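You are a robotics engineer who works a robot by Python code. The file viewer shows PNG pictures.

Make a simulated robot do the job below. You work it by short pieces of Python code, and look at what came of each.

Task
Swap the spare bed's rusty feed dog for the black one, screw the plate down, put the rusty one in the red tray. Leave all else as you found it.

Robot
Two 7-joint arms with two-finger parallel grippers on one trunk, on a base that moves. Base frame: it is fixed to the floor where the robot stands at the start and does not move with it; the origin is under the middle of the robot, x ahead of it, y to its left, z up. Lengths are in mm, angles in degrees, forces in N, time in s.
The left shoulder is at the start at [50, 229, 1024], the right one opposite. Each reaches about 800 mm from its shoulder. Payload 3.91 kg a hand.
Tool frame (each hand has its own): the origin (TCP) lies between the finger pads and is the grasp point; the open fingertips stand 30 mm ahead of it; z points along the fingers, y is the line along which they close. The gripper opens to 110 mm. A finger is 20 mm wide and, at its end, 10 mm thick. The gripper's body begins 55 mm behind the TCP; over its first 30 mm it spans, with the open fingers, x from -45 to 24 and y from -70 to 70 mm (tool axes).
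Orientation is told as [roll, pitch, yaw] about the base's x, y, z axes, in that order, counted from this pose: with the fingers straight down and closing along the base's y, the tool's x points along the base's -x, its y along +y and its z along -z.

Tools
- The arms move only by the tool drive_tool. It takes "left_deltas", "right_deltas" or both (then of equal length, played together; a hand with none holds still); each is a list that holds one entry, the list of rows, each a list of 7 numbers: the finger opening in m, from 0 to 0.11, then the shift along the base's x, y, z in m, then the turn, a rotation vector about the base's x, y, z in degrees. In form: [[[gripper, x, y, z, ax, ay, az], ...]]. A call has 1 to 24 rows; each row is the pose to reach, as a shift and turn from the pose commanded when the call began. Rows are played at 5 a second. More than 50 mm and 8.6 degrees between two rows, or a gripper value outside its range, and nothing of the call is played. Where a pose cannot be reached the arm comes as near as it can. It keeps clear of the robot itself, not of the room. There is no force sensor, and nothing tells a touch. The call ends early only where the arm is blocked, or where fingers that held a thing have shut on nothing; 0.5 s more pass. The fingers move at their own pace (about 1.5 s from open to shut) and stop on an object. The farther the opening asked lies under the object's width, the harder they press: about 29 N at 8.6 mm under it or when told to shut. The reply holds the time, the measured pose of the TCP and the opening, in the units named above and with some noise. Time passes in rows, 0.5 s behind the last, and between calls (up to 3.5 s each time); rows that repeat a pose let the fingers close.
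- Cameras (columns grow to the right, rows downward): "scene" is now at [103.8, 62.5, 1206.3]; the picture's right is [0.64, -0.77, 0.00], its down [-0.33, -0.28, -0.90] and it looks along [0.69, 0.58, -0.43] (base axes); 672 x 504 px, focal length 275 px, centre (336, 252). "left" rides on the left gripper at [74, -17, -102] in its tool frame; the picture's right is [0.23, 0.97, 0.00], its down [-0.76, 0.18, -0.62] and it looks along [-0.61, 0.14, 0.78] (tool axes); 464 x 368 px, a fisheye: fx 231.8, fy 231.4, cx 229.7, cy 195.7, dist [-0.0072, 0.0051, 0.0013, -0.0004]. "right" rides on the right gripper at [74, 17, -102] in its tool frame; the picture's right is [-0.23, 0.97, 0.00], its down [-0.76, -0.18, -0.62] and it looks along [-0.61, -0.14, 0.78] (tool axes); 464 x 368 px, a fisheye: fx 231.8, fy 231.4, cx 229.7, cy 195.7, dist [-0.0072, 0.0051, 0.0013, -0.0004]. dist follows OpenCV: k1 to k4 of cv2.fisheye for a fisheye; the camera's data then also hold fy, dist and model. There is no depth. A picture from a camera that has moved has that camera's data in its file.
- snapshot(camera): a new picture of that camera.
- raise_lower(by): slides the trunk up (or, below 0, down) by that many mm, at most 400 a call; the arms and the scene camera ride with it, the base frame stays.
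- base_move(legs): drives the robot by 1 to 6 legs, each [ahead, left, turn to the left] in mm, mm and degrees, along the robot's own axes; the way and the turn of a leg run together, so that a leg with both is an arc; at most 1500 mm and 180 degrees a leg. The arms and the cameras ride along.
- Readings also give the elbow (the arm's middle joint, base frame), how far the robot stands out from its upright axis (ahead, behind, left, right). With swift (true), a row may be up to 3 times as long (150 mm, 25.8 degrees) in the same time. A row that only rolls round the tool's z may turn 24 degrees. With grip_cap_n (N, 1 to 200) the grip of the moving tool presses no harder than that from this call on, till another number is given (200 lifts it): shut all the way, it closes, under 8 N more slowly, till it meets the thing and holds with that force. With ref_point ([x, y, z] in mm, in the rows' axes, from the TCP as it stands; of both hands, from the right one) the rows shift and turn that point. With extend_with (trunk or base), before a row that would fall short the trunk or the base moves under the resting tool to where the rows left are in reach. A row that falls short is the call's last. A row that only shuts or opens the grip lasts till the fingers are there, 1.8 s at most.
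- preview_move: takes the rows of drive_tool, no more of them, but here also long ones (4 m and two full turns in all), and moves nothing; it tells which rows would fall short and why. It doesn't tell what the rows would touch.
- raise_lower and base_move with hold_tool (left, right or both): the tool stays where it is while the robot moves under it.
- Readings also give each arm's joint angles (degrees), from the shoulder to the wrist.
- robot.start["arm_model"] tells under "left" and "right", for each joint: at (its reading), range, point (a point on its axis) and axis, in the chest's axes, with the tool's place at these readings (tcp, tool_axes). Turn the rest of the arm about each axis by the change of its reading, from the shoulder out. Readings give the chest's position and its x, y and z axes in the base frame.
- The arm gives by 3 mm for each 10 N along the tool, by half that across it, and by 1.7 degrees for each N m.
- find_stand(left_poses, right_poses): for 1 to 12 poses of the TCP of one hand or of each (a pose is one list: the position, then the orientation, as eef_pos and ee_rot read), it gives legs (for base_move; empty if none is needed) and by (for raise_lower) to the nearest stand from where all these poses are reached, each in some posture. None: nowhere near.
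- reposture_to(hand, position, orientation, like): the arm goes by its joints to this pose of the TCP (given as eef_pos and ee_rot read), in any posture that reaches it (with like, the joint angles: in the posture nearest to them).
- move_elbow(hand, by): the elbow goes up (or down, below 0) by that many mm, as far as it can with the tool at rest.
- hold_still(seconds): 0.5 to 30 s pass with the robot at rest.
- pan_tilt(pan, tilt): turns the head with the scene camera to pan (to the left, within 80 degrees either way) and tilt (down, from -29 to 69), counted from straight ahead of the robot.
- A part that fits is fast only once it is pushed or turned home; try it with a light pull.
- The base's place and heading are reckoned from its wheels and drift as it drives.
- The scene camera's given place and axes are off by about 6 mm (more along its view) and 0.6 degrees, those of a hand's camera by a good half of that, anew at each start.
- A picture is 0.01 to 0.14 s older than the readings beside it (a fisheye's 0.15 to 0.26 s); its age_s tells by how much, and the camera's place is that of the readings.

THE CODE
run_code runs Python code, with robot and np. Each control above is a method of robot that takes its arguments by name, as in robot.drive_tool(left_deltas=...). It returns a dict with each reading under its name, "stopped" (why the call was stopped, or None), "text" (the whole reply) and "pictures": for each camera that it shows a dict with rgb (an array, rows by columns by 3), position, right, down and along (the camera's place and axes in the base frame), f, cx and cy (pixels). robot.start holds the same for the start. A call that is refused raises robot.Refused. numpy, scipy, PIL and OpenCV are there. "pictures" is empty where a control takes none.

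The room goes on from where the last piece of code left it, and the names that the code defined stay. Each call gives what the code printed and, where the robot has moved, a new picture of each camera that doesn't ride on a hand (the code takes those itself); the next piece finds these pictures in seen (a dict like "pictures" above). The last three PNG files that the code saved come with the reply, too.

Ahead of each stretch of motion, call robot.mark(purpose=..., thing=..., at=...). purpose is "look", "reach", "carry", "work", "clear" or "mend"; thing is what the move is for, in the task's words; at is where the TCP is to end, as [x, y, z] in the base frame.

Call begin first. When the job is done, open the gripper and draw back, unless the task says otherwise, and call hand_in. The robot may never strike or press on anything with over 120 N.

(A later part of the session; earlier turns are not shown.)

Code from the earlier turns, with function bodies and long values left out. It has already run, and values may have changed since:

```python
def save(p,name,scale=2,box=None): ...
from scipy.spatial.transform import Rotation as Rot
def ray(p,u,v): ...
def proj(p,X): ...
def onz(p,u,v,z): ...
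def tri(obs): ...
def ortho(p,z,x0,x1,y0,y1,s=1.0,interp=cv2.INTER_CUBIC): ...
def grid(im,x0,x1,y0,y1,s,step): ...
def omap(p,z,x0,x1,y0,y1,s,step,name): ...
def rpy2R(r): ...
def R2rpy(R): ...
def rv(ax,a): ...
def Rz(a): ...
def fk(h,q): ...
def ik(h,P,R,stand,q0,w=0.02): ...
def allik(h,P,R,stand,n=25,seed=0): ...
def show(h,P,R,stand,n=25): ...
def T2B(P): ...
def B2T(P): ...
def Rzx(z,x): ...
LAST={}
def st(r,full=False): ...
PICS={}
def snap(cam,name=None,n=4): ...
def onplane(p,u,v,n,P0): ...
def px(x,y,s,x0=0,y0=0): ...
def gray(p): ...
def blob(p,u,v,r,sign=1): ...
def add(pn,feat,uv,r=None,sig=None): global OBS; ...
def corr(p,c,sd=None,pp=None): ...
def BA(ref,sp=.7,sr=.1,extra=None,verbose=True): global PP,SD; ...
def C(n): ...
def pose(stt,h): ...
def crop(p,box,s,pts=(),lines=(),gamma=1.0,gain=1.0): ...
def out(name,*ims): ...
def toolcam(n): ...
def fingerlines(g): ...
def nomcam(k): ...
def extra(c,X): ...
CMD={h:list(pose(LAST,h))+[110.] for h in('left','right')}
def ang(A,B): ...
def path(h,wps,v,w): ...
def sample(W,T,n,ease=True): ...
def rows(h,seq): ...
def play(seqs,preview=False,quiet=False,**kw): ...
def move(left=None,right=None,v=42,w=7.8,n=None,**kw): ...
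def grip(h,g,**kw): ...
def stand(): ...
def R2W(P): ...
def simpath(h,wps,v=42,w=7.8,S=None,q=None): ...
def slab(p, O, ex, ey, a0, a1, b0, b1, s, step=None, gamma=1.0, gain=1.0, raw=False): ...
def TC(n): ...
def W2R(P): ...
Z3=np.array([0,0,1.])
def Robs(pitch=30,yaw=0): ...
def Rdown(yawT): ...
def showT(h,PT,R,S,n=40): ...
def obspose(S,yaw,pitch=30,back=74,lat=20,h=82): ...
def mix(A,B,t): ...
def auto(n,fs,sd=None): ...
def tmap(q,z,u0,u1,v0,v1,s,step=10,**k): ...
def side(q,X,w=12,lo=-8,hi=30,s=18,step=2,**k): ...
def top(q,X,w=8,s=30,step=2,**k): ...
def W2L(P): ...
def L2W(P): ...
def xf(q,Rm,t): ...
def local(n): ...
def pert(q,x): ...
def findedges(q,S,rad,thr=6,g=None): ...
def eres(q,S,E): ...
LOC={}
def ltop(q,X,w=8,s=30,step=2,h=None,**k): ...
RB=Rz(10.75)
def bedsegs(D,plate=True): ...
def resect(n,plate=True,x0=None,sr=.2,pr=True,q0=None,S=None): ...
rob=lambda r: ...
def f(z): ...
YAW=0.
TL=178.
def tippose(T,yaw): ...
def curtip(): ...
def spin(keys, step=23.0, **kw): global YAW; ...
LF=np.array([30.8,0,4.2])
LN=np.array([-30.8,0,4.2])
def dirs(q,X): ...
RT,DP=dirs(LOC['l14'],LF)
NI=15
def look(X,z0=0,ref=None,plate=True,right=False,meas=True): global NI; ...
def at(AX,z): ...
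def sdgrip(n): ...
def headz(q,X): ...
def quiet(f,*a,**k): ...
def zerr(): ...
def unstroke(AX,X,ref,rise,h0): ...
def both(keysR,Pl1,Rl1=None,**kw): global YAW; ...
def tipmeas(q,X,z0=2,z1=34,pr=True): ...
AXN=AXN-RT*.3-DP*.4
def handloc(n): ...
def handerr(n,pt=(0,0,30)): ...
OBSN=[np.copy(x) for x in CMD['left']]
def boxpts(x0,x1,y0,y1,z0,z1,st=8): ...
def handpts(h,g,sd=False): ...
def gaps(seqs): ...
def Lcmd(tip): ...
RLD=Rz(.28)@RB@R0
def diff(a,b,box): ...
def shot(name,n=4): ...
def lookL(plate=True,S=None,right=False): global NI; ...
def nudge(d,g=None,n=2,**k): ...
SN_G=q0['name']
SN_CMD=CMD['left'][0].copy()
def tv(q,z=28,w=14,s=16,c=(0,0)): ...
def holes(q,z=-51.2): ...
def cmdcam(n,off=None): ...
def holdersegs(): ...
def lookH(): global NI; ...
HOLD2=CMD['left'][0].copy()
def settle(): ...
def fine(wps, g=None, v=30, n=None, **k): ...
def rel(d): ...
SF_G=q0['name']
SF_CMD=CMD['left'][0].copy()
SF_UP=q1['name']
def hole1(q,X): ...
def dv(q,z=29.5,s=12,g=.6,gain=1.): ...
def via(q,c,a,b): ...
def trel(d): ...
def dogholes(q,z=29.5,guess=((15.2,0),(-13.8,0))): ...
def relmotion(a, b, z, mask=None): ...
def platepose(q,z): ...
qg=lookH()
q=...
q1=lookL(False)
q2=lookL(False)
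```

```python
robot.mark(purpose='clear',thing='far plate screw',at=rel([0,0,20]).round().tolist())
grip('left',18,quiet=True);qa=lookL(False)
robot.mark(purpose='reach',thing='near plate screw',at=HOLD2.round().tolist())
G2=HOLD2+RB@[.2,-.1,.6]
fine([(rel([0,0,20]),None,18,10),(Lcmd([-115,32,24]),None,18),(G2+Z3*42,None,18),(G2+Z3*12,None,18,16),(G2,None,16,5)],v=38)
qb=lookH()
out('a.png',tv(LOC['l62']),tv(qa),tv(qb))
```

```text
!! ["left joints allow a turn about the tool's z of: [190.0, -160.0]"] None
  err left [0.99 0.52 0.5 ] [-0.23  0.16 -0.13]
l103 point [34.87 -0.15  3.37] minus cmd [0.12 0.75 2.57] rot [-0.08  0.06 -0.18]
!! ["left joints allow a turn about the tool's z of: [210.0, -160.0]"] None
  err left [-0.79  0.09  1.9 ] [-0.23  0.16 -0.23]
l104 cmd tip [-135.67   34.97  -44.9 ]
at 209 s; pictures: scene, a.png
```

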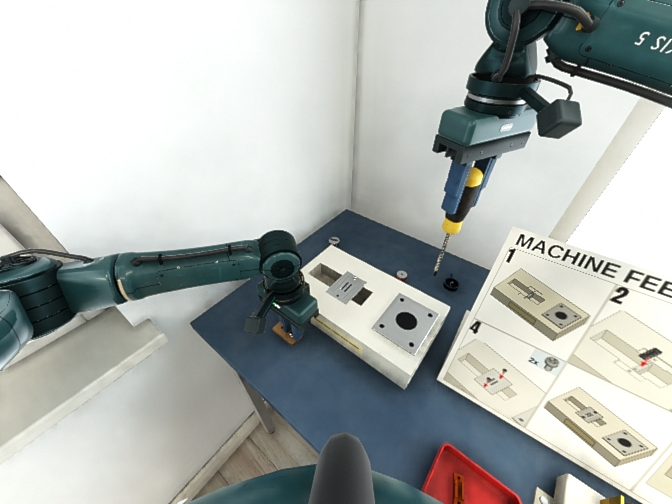

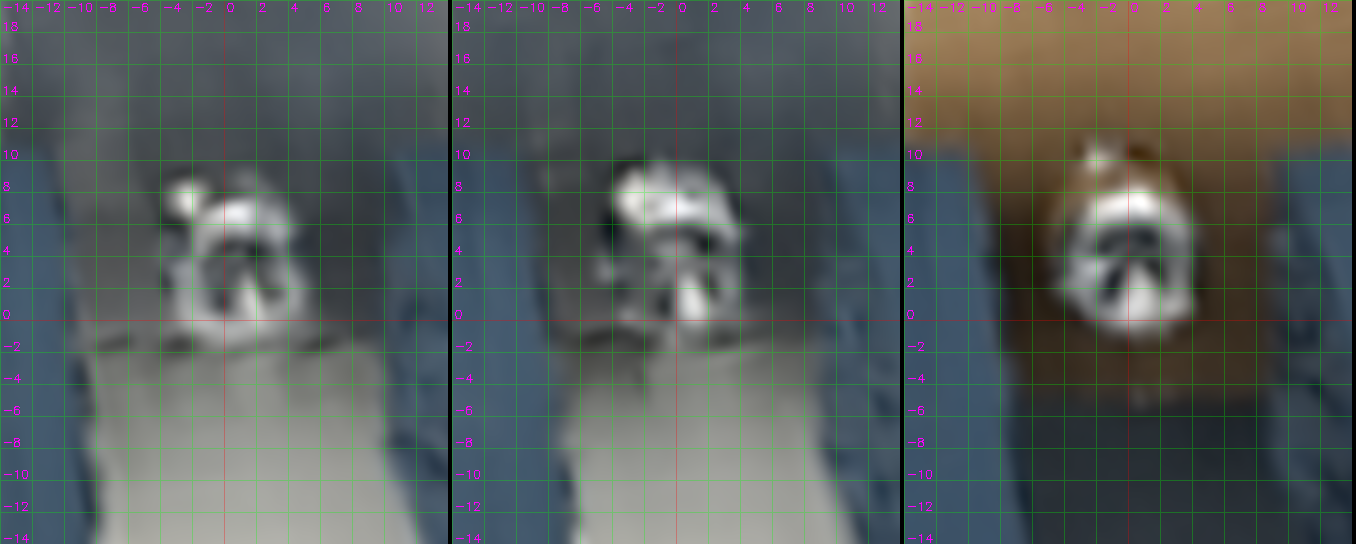

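```python
grip('left',0,quiet=True);print('gap',LAST['left_finger_gap']);qg=lookH()
if 7.8<LAST['left_finger_gap']<8.7:
    robot.mark(purpose='carry',thing='near plate screw to its hole',at=SN_CMD.round().tolist())
    fine([(rel([0,0,10]),None,0,5),(rel([0,0,45]),None,0,25),(Lcmd([-115,32,32]),None,0),(Lcmd([-42,4,32]),None,0),(Lcmd([-26.8,-.1,27]),None,0,15),(Lcmd([-26.8,-.1,13.5]),None,0,4.5)],v=38)
    q=lookL(False);print('gap',LAST['left_finger_gap'])
    out('a.png',tv(qg,s=12),tv(LOC['l55'],s=12),tv(LOC['l101'],s=12),tv(q,s=12))
```

```text
!! ["left joints allow a turn about the tool's z of: [210.0, -160.0]"] None
  err left [-0.79  0.09  1.8 ] [-0.23  0.16 -0.23]
gap 8.2
l105 cmd tip [-135.67   34.97  -44.9 ]
!! ["left joints allow a turn about the tool's z of: [200.0, -160.0]"] None
  err left [ 0.11 -0.16  1.4 ] [-0.22  0.06 -0.13]
l106 point [-26.33  -0.26  14.12] minus cmd [0.92 0.59 3.62] rot [-0.11  0.22 -0.26]
gap 8.2
at 213 s; pictures: scene, a.png
```

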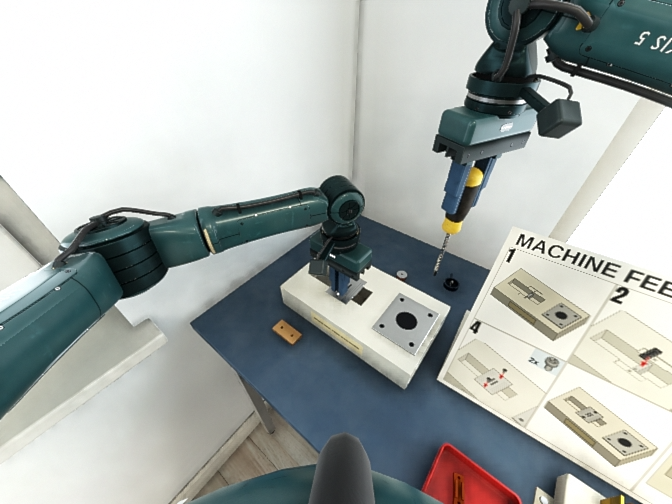

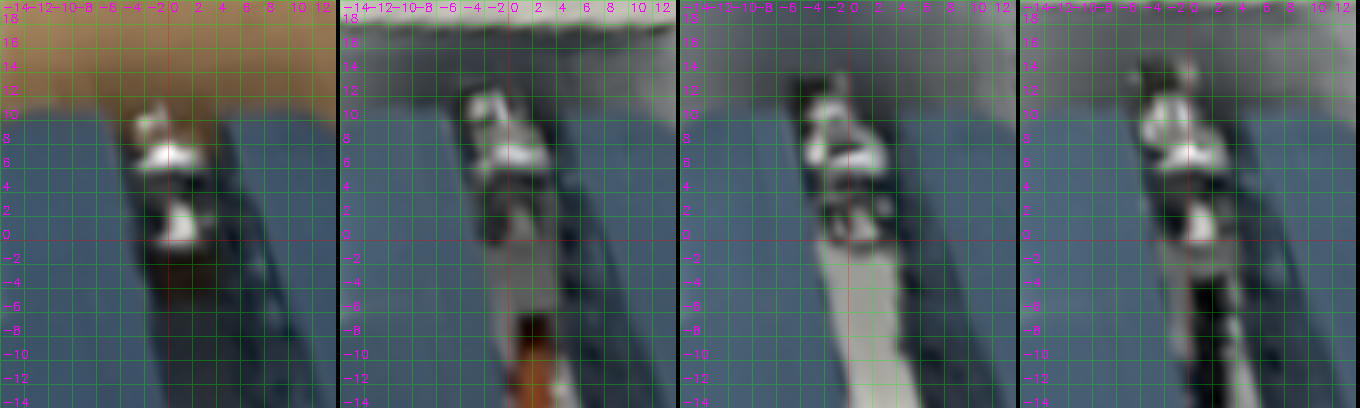

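```python
fine([(rel([-.3,.1,-1.5]),None,0,1.5),(rel([-.3,.1,-9.4]),None,0,2)]);q2=lookL(False);print(LAST['left_finger_gap'])
out('a.png',tv(q),tv(q2),tv(LOC[SN_G]))
```

```text
!! ["left joints allow a turn about the tool's z of: [200.0, -160.0]"] None
  err left [-1.18 -0.81  1.4 ] [-0.29 -0.06 -0.13]
l107 point [-27.29  -0.12   4.45] minus cmd [0.26 0.63 3.35] rot [-0.18  0.17 -0.3 ]
8.3
at 214 s; pictures: scene, a.png
```

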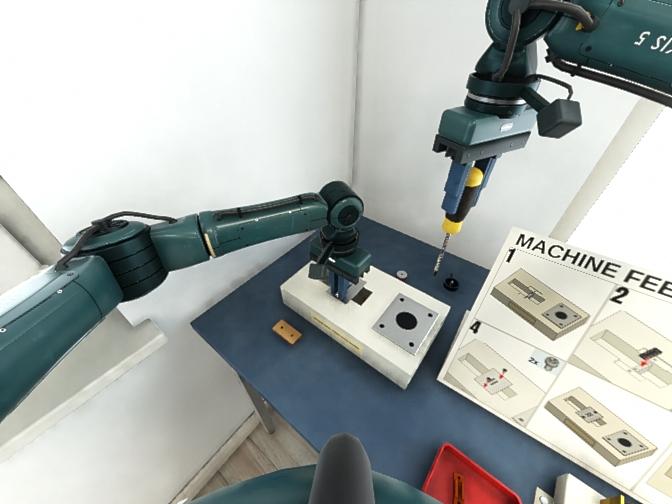

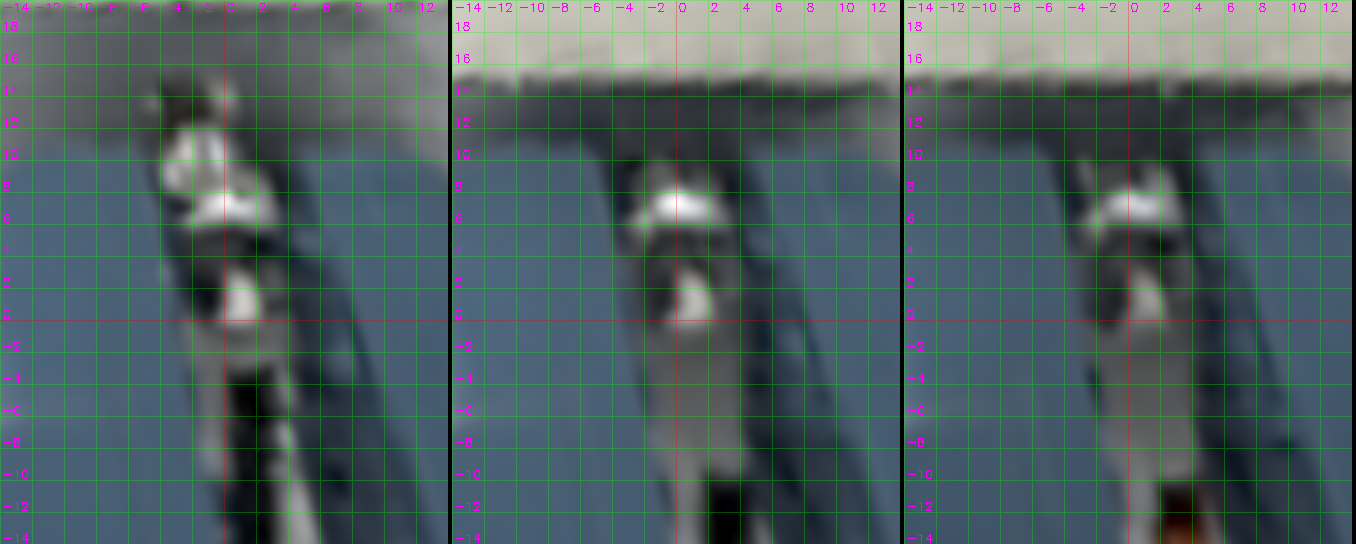

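```python
robot.mark(purpose='clear',thing='near plate screw',at=rel([0,0,25]).round().tolist())
grip('left',18,grip_cap_n=200,quiet=True);qa=lookL(False)
Po,Ro,_=OBSN;Pn,Rn=tippose(at(AXN,10),65)
wl=[(rel([0,0,24]),RLD,18,12),(T2B([735,345,945]),mix(Ro,RLD,.45),18),(Po-Ro[:,2]*75+Z3*10,Ro,15),(Po,Ro,15,18)]
wr=[(T2B([838,345,1100]),None,0,35),(T2B([815,408,1075]),None,0,35),(Pn+Z3*18,Rn,0,25),(Pn,Rn,0,9)]
Wr,Tr=path('right',wr,42,7.8);Wl,Tl=path('left',wl,42,7.8);n=int(np.ceil(Tl[-1]+1));print(n,Tl,Tr)
sr=sample(Wr,Tr,12);sr=[tuple(CMD['right'])]*(n-12)+sr;seqs={'left':sample(Wl,Tl,n),'right':sr}
simpath('left',wl);play(seqs,preview=True)
if gaps(seqs)>12:
    robot.mark(purpose='reach',thing='near plate screw with the screwdriver',at=Pn.round().tolist())
    play(seqs);settle();VIEW=[];q=look(LN,8,right=True);REFN2='l%d'%(NI-1);print(headz(q,LN)+2.55,sdgrip('r%d'%(NI-1)))
    out('a.png',side(LOC['l43'],LN,w=8,lo=-12,hi=30,s=20,gamma=.6),side(q,LN,w=8,lo=-12,hi=30,s=20,gamma=.6),side(LOC['l43'],LF,w=8,lo=-12,hi=30,s=20,gamma=.6),side(q,LF,w=8,lo=-12,hi=30,s=20,gamma=.6))
```

```text
!! ["left joints allow a turn about the tool's z of: [200.0, -160.0]"] None
  err left [-1.18 -0.81  1.4 ] [-0.29 -0.06 -0.13]
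l108 point [-27.24  -0.11   4.42] minus cmd [0.31 0.64 3.32] rot [-0.18  0.18 -0.29]
19 [ 0.    2.    8.08 13.05 17.52] [0.   2.59 4.63 7.34 9.34]
left 0 [ 75.  14. -82.  76.  74. -90.  29.] e0.0 elT [ 485.  539. 1071.]
left 3 [ 78.  14. -85.  87.  69. -92.  30.] e0.0 elT [ 488.  543. 1091.]
left 6 [ 83.  12. -92. 102.  57. -94.  30.] e0.0 elT [ 497.  539. 1114.]
left 9 [  87.   10. -101.  111.   41.  -93.   27.] e0.0 elT [ 505.  532. 1132.]
left 12 [  90.    9. -113.  116.   22.  -88.   24.] e0.0 elT [ 509.  528. 1143.]
left 15 [  87.    8. -116.  105.   18.  -80.   23.] e0.0 elT [ 512.  523. 1127.]
left 17 [  86.    7. -117.   99.   17.  -75.   22.] e0.0 elT [ 514.  519. 1118.]
every row is in reach
[(84, 846), (76, 858), (58, 866), (37, 872), (38, 879), (43, 885), (49, 893), (50, 900), (66, 905), (58, 903), (54, 902), (53, 901), (59, 901), (51, 895), (44, 884), (28, 874), (21, 864), (21, 853), (20, 849)]
left [719.9, 506.8, 888.0] [59.8, 0.2, -54.0] gap 15.1 q [86, 7, -117, 99, 17, -75, 22] elbT [ 516.  522. 1119.]
right [659.3, 545.6, 1031.7] [0.0, -0.2, 75.8] gap 29.3 q [99, 5, -91, 70, -81, 93, -147] elbT [ 774.  111. 1202.]
t 218.9 base [320.1, 177.2, 44.0] chest [320.5, 178.8, 1151.0]
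!! ["left joints allow a turn about the tool's z of: [230.0, -220.0]", "right joints allow a turn about the tool's z of: [340.0, -20.0]"] None
  err left [-0.64  0.15  0.52] [0.04 0.28 0.  ]
  err right [-0.9  -1.77  0.5 ] [ 0.19 -0.05 -0.2 ]
l109 [-1.01  0.1  -0.64 -0.09 -0.02  0.2 ] n 209 med px 0.13
r109 [ 0.4   0.22  1.25  0.02 -0.06  0.08] n 163 med px 0.14
l109 yaw 65 cmd tip [-1.24 -0.06 10.  ] lat 1.67 top 24.90 width 7.15
3.347856197177058 [ 14.8  74.8 100.4  -1.7]
at 219 s; pictures: scene, a.png
```

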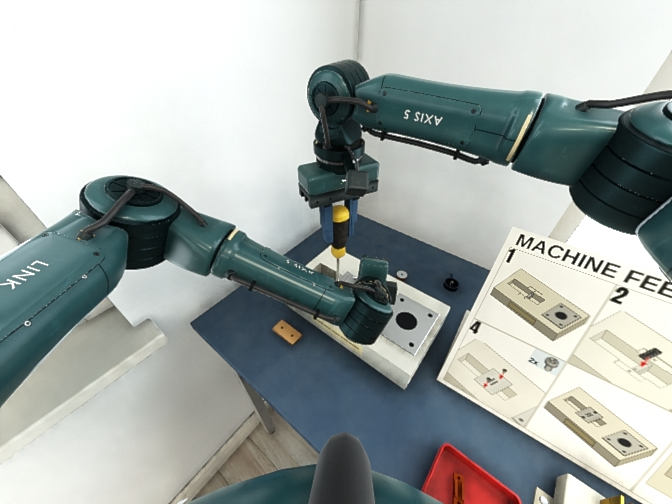

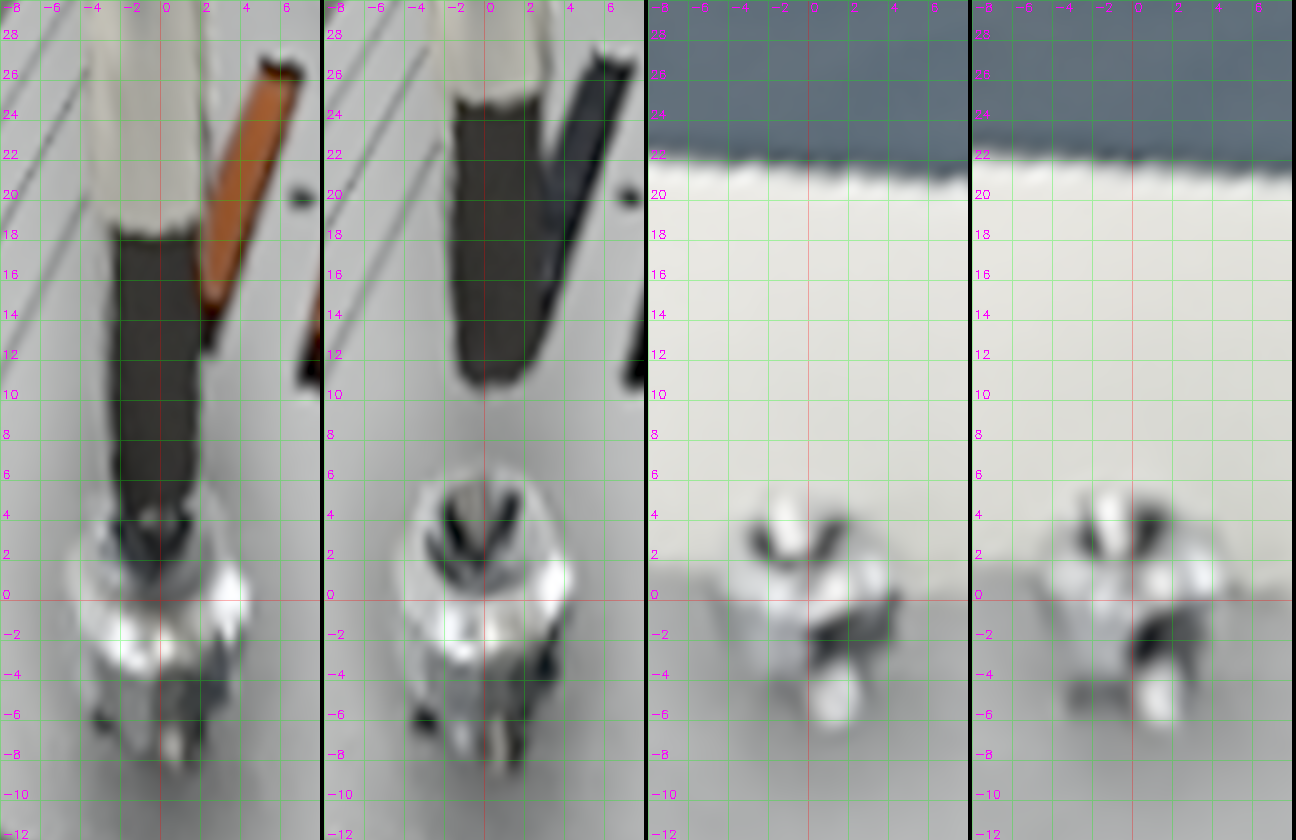

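```python
AXN2=AXN-RT*.6
def yawerr(): 
    P,R=pose(LAST,'right');return round(float(np.degrees(Rot.from_matrix(R@CMD['right'][1].T).as_rotvec())[2]),2)
robot.mark(purpose='work',thing='near plate screw',at=(at(AXN2,-7)+Z3*TL).round().tolist())
rise=3.2;VIEW=[]
quiet(spin,[(at(AXN2,rise+.5),65,2),(at(AXN2,rise-7.2),65,3)]);q=look(LN,6,REFN2);print(headz(q,LN)+2.55,zerr())
h=headz(q,LN)+2.55
if abs(h-3.1)<.7:
    quiet(spin,[(at(AXN2,rise-.6-7.2),-250)]);q=look(LN,6,REFN2);print(headz(q,LN)+2.55,zerr(),yawerr(),LAST['right_finger_gap'])
out('a.png',*VIEW)
```

```text
l110 yaw 65 cmd tip [-1.43  0.51 -4.  ] lat 0.03 top 13.20 width 5.05
3.378148290674459 2.9
l111 yaw -250 cmd tip [-1.43  0.51 -4.6 ] lat -0.12 top 12.65 width 6.35
2.7018805299684336 2.8 -0.3 29.3
at 224 s; pictures: scene, a.png
```

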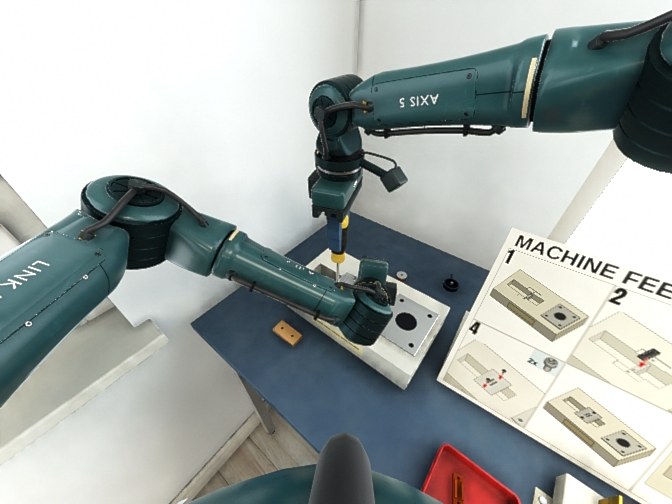

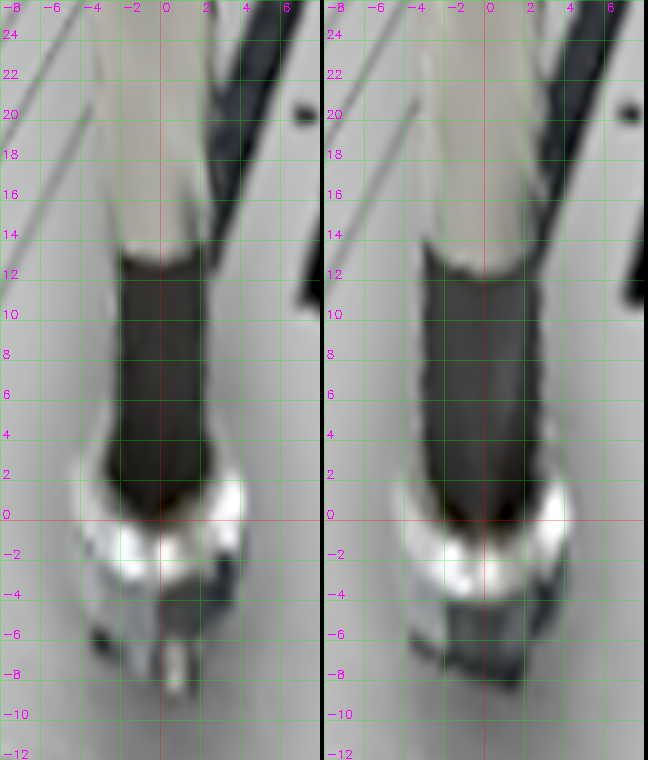

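```python
def rewind(AX,rise,y1,press=7.2):
    quiet(spin,[(at(AX,rise-2),YAW,1),(at(AX,rise+2),YAW,1),(at(AX,rise+2.3),YAW+3,1),(at(AX,rise+2.3),y1),(at(AX,rise-1),y1,1),(at(AX,rise-press),y1,2)])
def state(X,ref,h0,rise):
    q=quiet(look,X,3+rise,ref);lat,tp,w=tipmeas(q,X,3+rise,pr=False);h=headz(q,X)-h0
    print('yaw',YAW,'head %.2f top %.2f lat %.2f w %.1f'%(h,tp,lat,w),'zerr',zerr(),'yawerr',yawerr(),'gap',LAST['right_finger_gap'],'q7',LAST['right_joint angles'][6]);return h,tp,lat
def instroke(AX,X,ref,rise,h0):
    rewind(AX,rise,YAW+274);h,tp,lat=state(X,ref,h0,rise)
    if abs(h-rise)>.6 or tp-rise>12: return None
    quiet(spin,[(at(AX,rise-.6-7.2),YAW-274)]);return state(X,ref,h0,rise)[0]
rise=2.7;VIEW=[]
while rise>1.05:
    h=instroke(AXN2,LN,REFN2,rise,-2.55)
    if h is None or not .25<rise-h<1: break
    rise=h
out('a.png',*VIEW[-5:])
```

```text
yaw 24 head 2.43 top 12.55 lat 0.05 w 6.3 zerr 2.3 yawerr -0.5 gap 29.0 q7 -105.1
yaw -250 head 1.95 top 12.30 lat 0.05 w 6.3 zerr 2.4 yawerr -0.2 gap 29.2 q7 163.9
yaw 24 head 2.04 top 12.10 lat -0.18 w 6.3 zerr 2.5 yawerr -0.5 gap 28.9 q7 -105.3
yaw -250 head 1.44 top 11.40 lat -0.07 w 6.5 zerr 2.5 yawerr -0.1 gap 28.9 q7 164.4
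yaw 24 head 1.47 top 11.40 lat -0.12 w 6.4 zerr 2.3 yawerr -0.4 gap 28.9 q7 -105.3
yaw -250 head 0.91 top 10.85 lat -0.13 w 6.4 zerr 2.0 yawerr -0.1 gap 28.9 q7 164.7
at 245 s; pictures: scene, a.png
```

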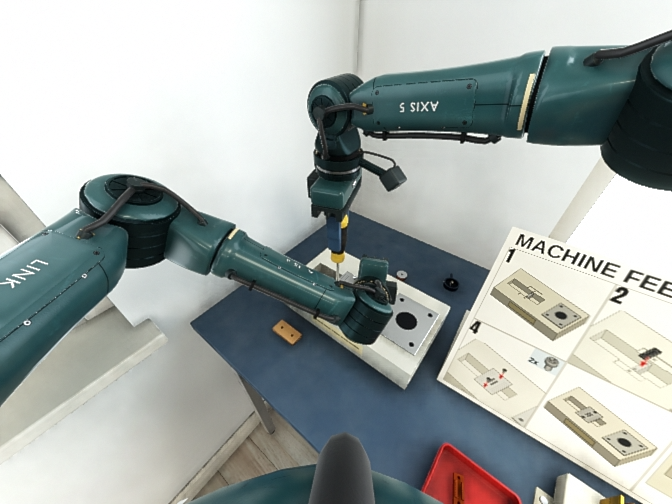

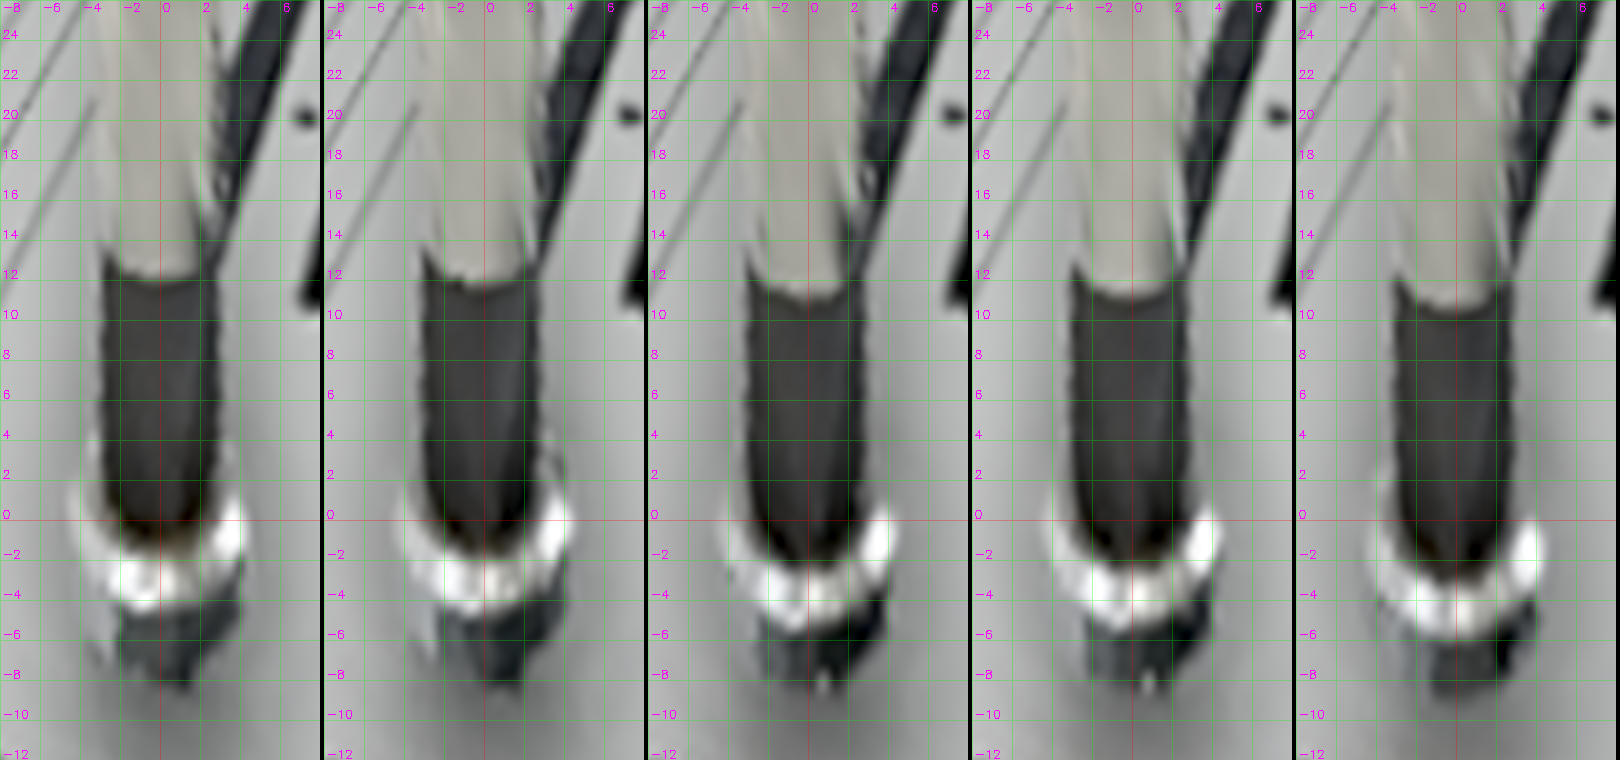

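```python
shot('r200');print(sdgrip('r200'))
VIEW=[];rise=.9
rewind(AXN2,rise,24,9.5);state(LN,REFN2,-2.55,rise)
for y in(-114,-182,-250):
    quiet(spin,[(at(AXN2,rise-.56*(24-y)/274-9.5),y)]);h,tp,lat=state(LN,REFN2,-2.55,.3)
    if yawerr()>.15 or LAST['right_finger_gap']>29.6 or tp-h>10.8: break
out('a.png',*VIEW[-5:])
```

```text
[ 14.9   75.   100.7   -2.85]
yaw 24 head 0.98 top 10.80 lat -0.10 w 6.4 zerr 4.0 yawerr -0.3 gap 28.9 q7 -105.3
yaw -114 head 0.66 top 10.30 lat 0.00 w 5.5 zerr 4.0 yawerr 0.2 gap 28.9 q7 31.4
at 250 s; pictures: scene, a.png
```

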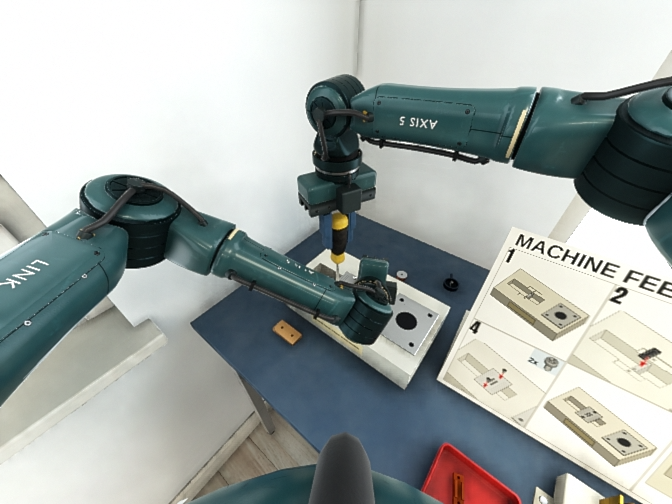

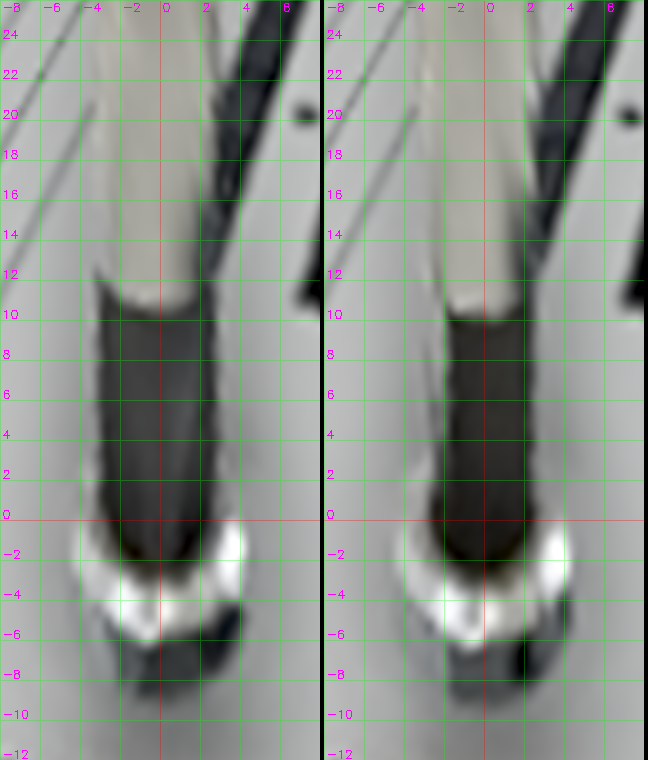

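```python
for y in(-182,-250):
    quiet(spin,[(at(AXN2,rise-.56*(24-y)/274-9.5),y)]);h,tp,lat=state(LN,REFN2,-2.55,.3)
    if yawerr()>.45 or LAST['right_finger_gap']>29.6 or tp-h>10.8: break
out('a.png',*VIEW[-3:],side(LOC['l32'],LN,w=8,lo=-12,hi=26,s=20,gamma=.6))
shot('r201');out('b.png',crop(PICS['r200'],(170,90,300,240),5),crop(PICS['r201'],(170,90,300,240),5))
```

```text
yaw -182 head 0.44 top 10.15 lat -0.02 w 6.4 zerr 5.3 yawerr -0.1 gap 28.9 q7 98.5
yaw -250 head 0.28 top 10.25 lat -0.10 w 6.4 zerr 5.3 yawerr -0.1 gap 28.9 q7 165.4
at 252 s; pictures: scene, a.png, b.png
```

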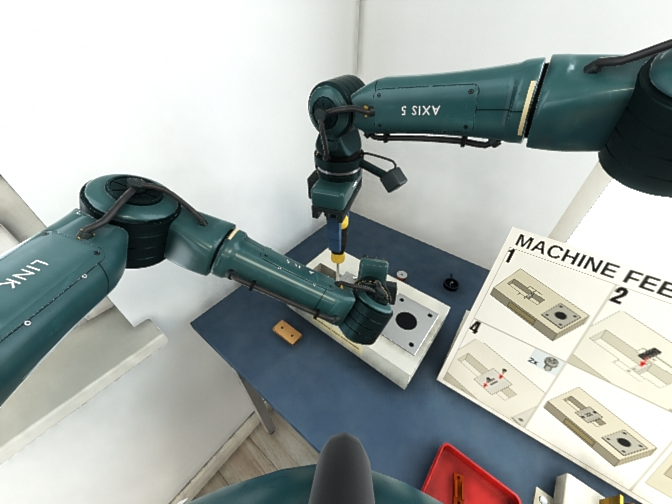

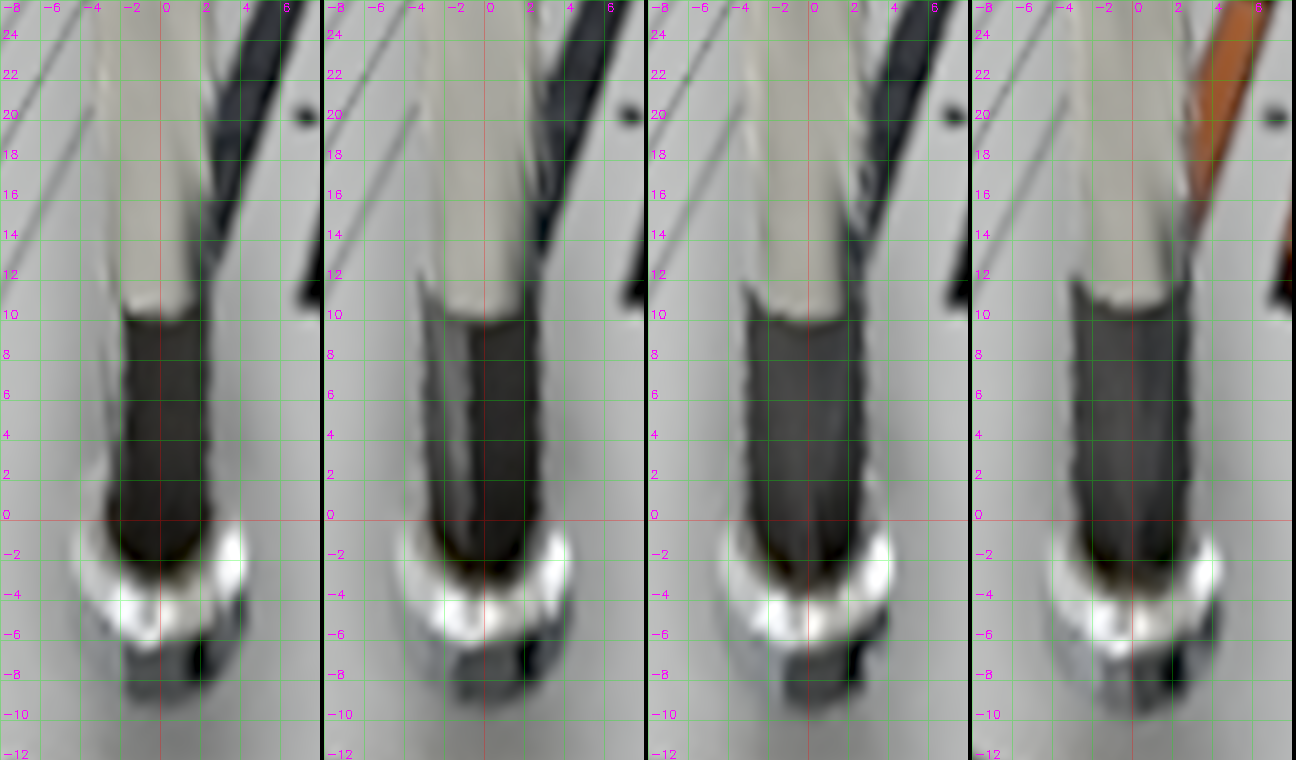

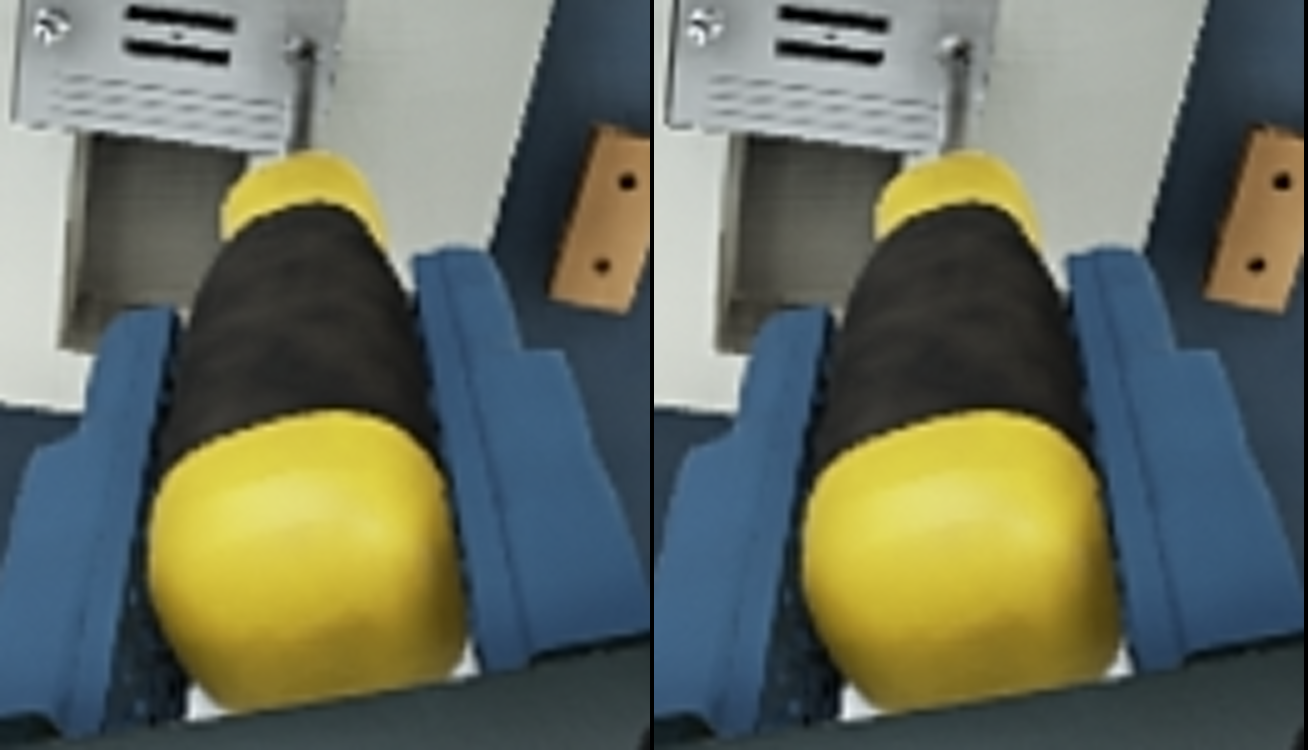

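```python
VIEW=[];rise=.3
rewind(AXN2,rise,24,10.5);state(LN,REFN2,-2.55,rise)
for y in [-20]+list(range(-40,-251,-20)):
    quiet(spin,[(at(AXN2,rise-.56*(24-y)/274-10.5),y,2)]);h,tp,lat=state(LN,REFN2,-2.55,0)
    if yawerr()>.5 or LAST['right_finger_gap']>29.5 or tp-h>10.6 or h<-.25: break
out('a.png',*VIEW[-5:])
shot('r202');out('b.png',crop(PICS['r201'],(170,90,300,240),5),crop(PICS['r202'],(170,90,300,240),5))
```

```text
yaw 24 head 0.46 top 11.10 lat -0.08 w 6.3 zerr 6.3 yawerr -0.3 gap 29.1 q7 -105.2
yaw -20 head 0.36 top 9.80 lat -0.05 w 5.6 zerr 6.3 yawerr -0.1 gap 28.9 q7 -61.6
yaw -40 head -0.00 top 10.10 lat -0.23 w 5.1 zerr 6.4 yawerr 0.2 gap 28.9 q7 -42.0
yaw -60 head 0.09 top 10.05 lat -0.12 w 6.2 zerr 6.5 yawerr 0.5 gap 28.9 q7 -22.4
yaw -80 head 0.29 top 9.90 lat -0.10 w 6.5 zerr 6.1 yawerr 0.7 gap 28.8 q7 -2.7
at 259 s; pictures: scene, a.png, b.png
```

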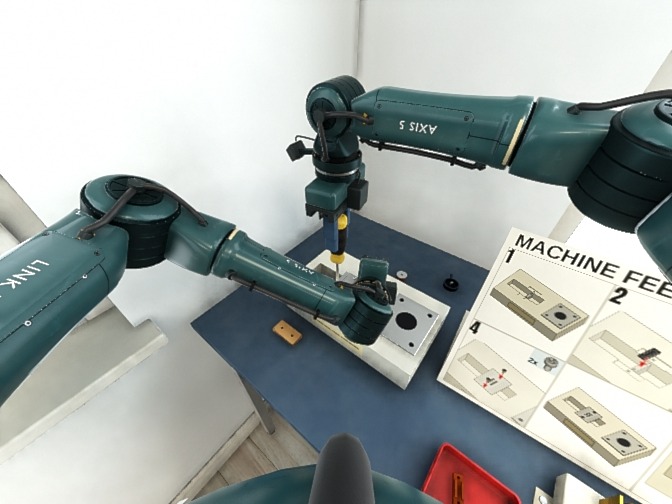

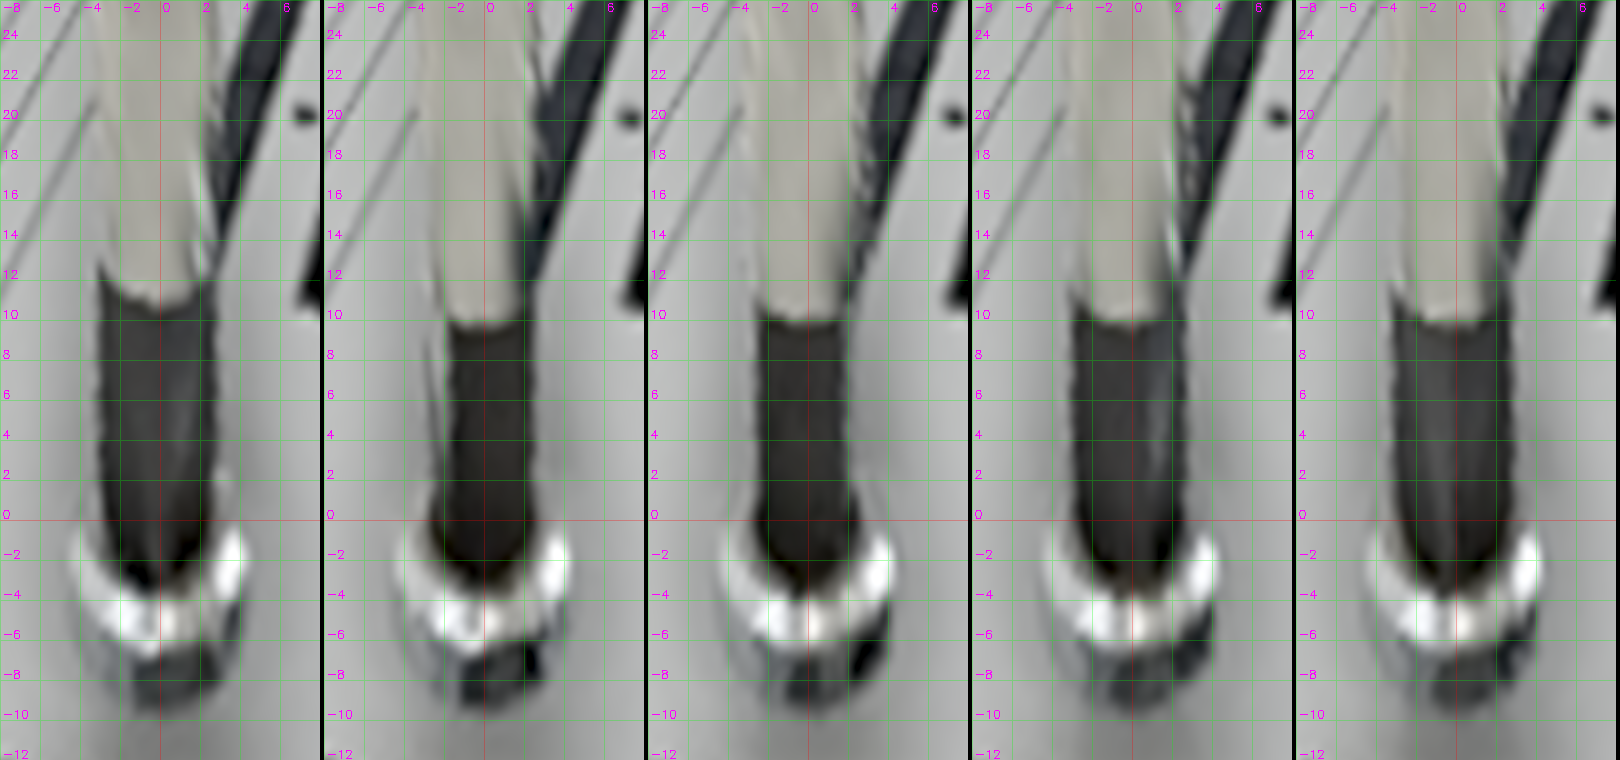

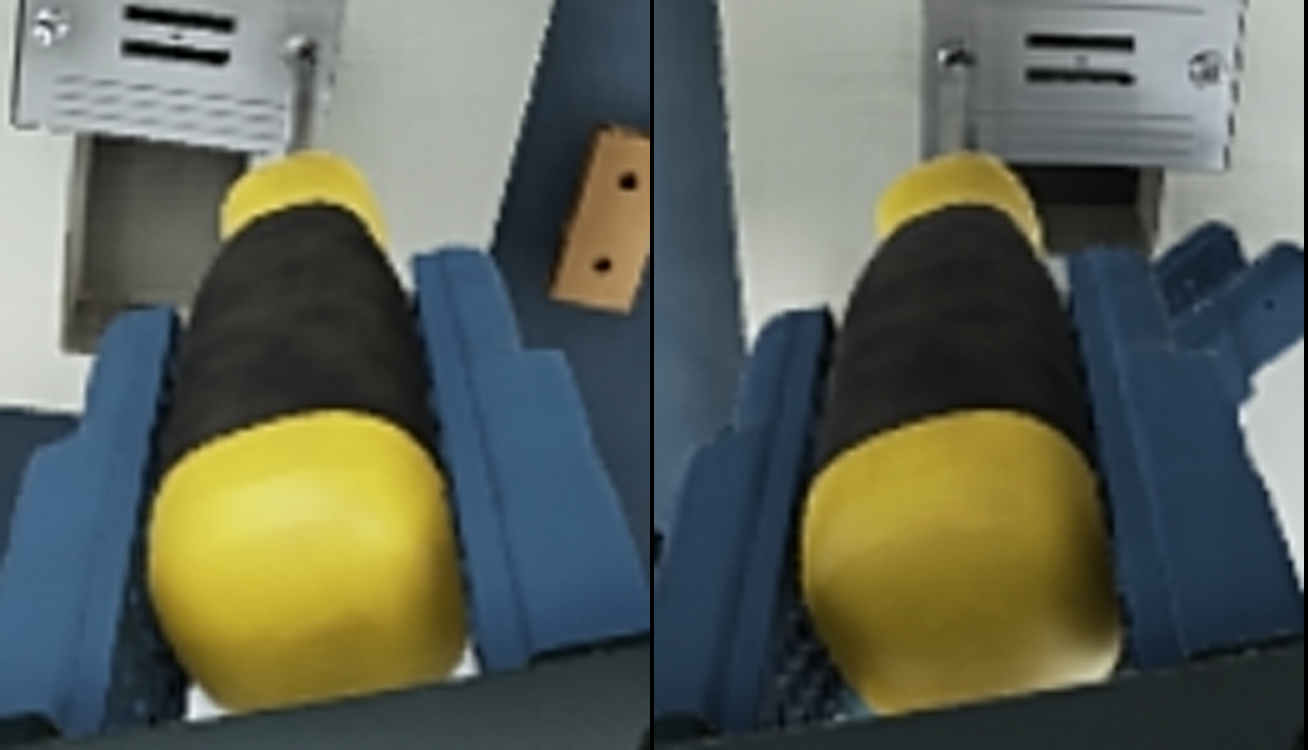

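```python
def snug(AX,X,ref,h0,z,n=6,step=10,lim=1.25):
    best=yawerr()
    for k in range(n):
        quiet(spin,[(at(AX,z),YAW-step,2)]);h,tp,lat=state(X,ref,h0,0);e=yawerr()
        if e>lim or e<best-.25 or LAST['right_finger_gap']>29.5 or tp>10.6 or LAST['right_joint angles'][6]>158: break
        best=max(best,e)
VIEW=[];snug(AXN2,LN,REFN2,-2.55,-10.5,n=4)
out('a.png',*VIEW[-5:])
shot('r203');out('b.png',crop(PICS['r202'],(170,90,300,240),5),crop(PICS['r203'],(170,90,300,240),5))
```

```text
yaw -90 head 0.20 top 9.85 lat -0.10 w 6.4 zerr 5.5 yawerr 0.7 gap 28.4 q7 7.1
yaw -100 head 0.04 top 9.90 lat -0.10 w 6.2 zerr 6.0 yawerr 1.2 gap 28.4 q7 16.6
yaw -110 head 0.14 top 9.85 lat -0.10 w 5.7 zerr 5.4 yawerr 1.1 gap 28.9 q7 26.6
yaw -120 head 0.13 top 10.00 lat -0.03 w 5.2 zerr 5.4 yawerr 1.7 gap 28.9 q7 36.0
at 262 s; pictures: scene, a.png, b.png
```

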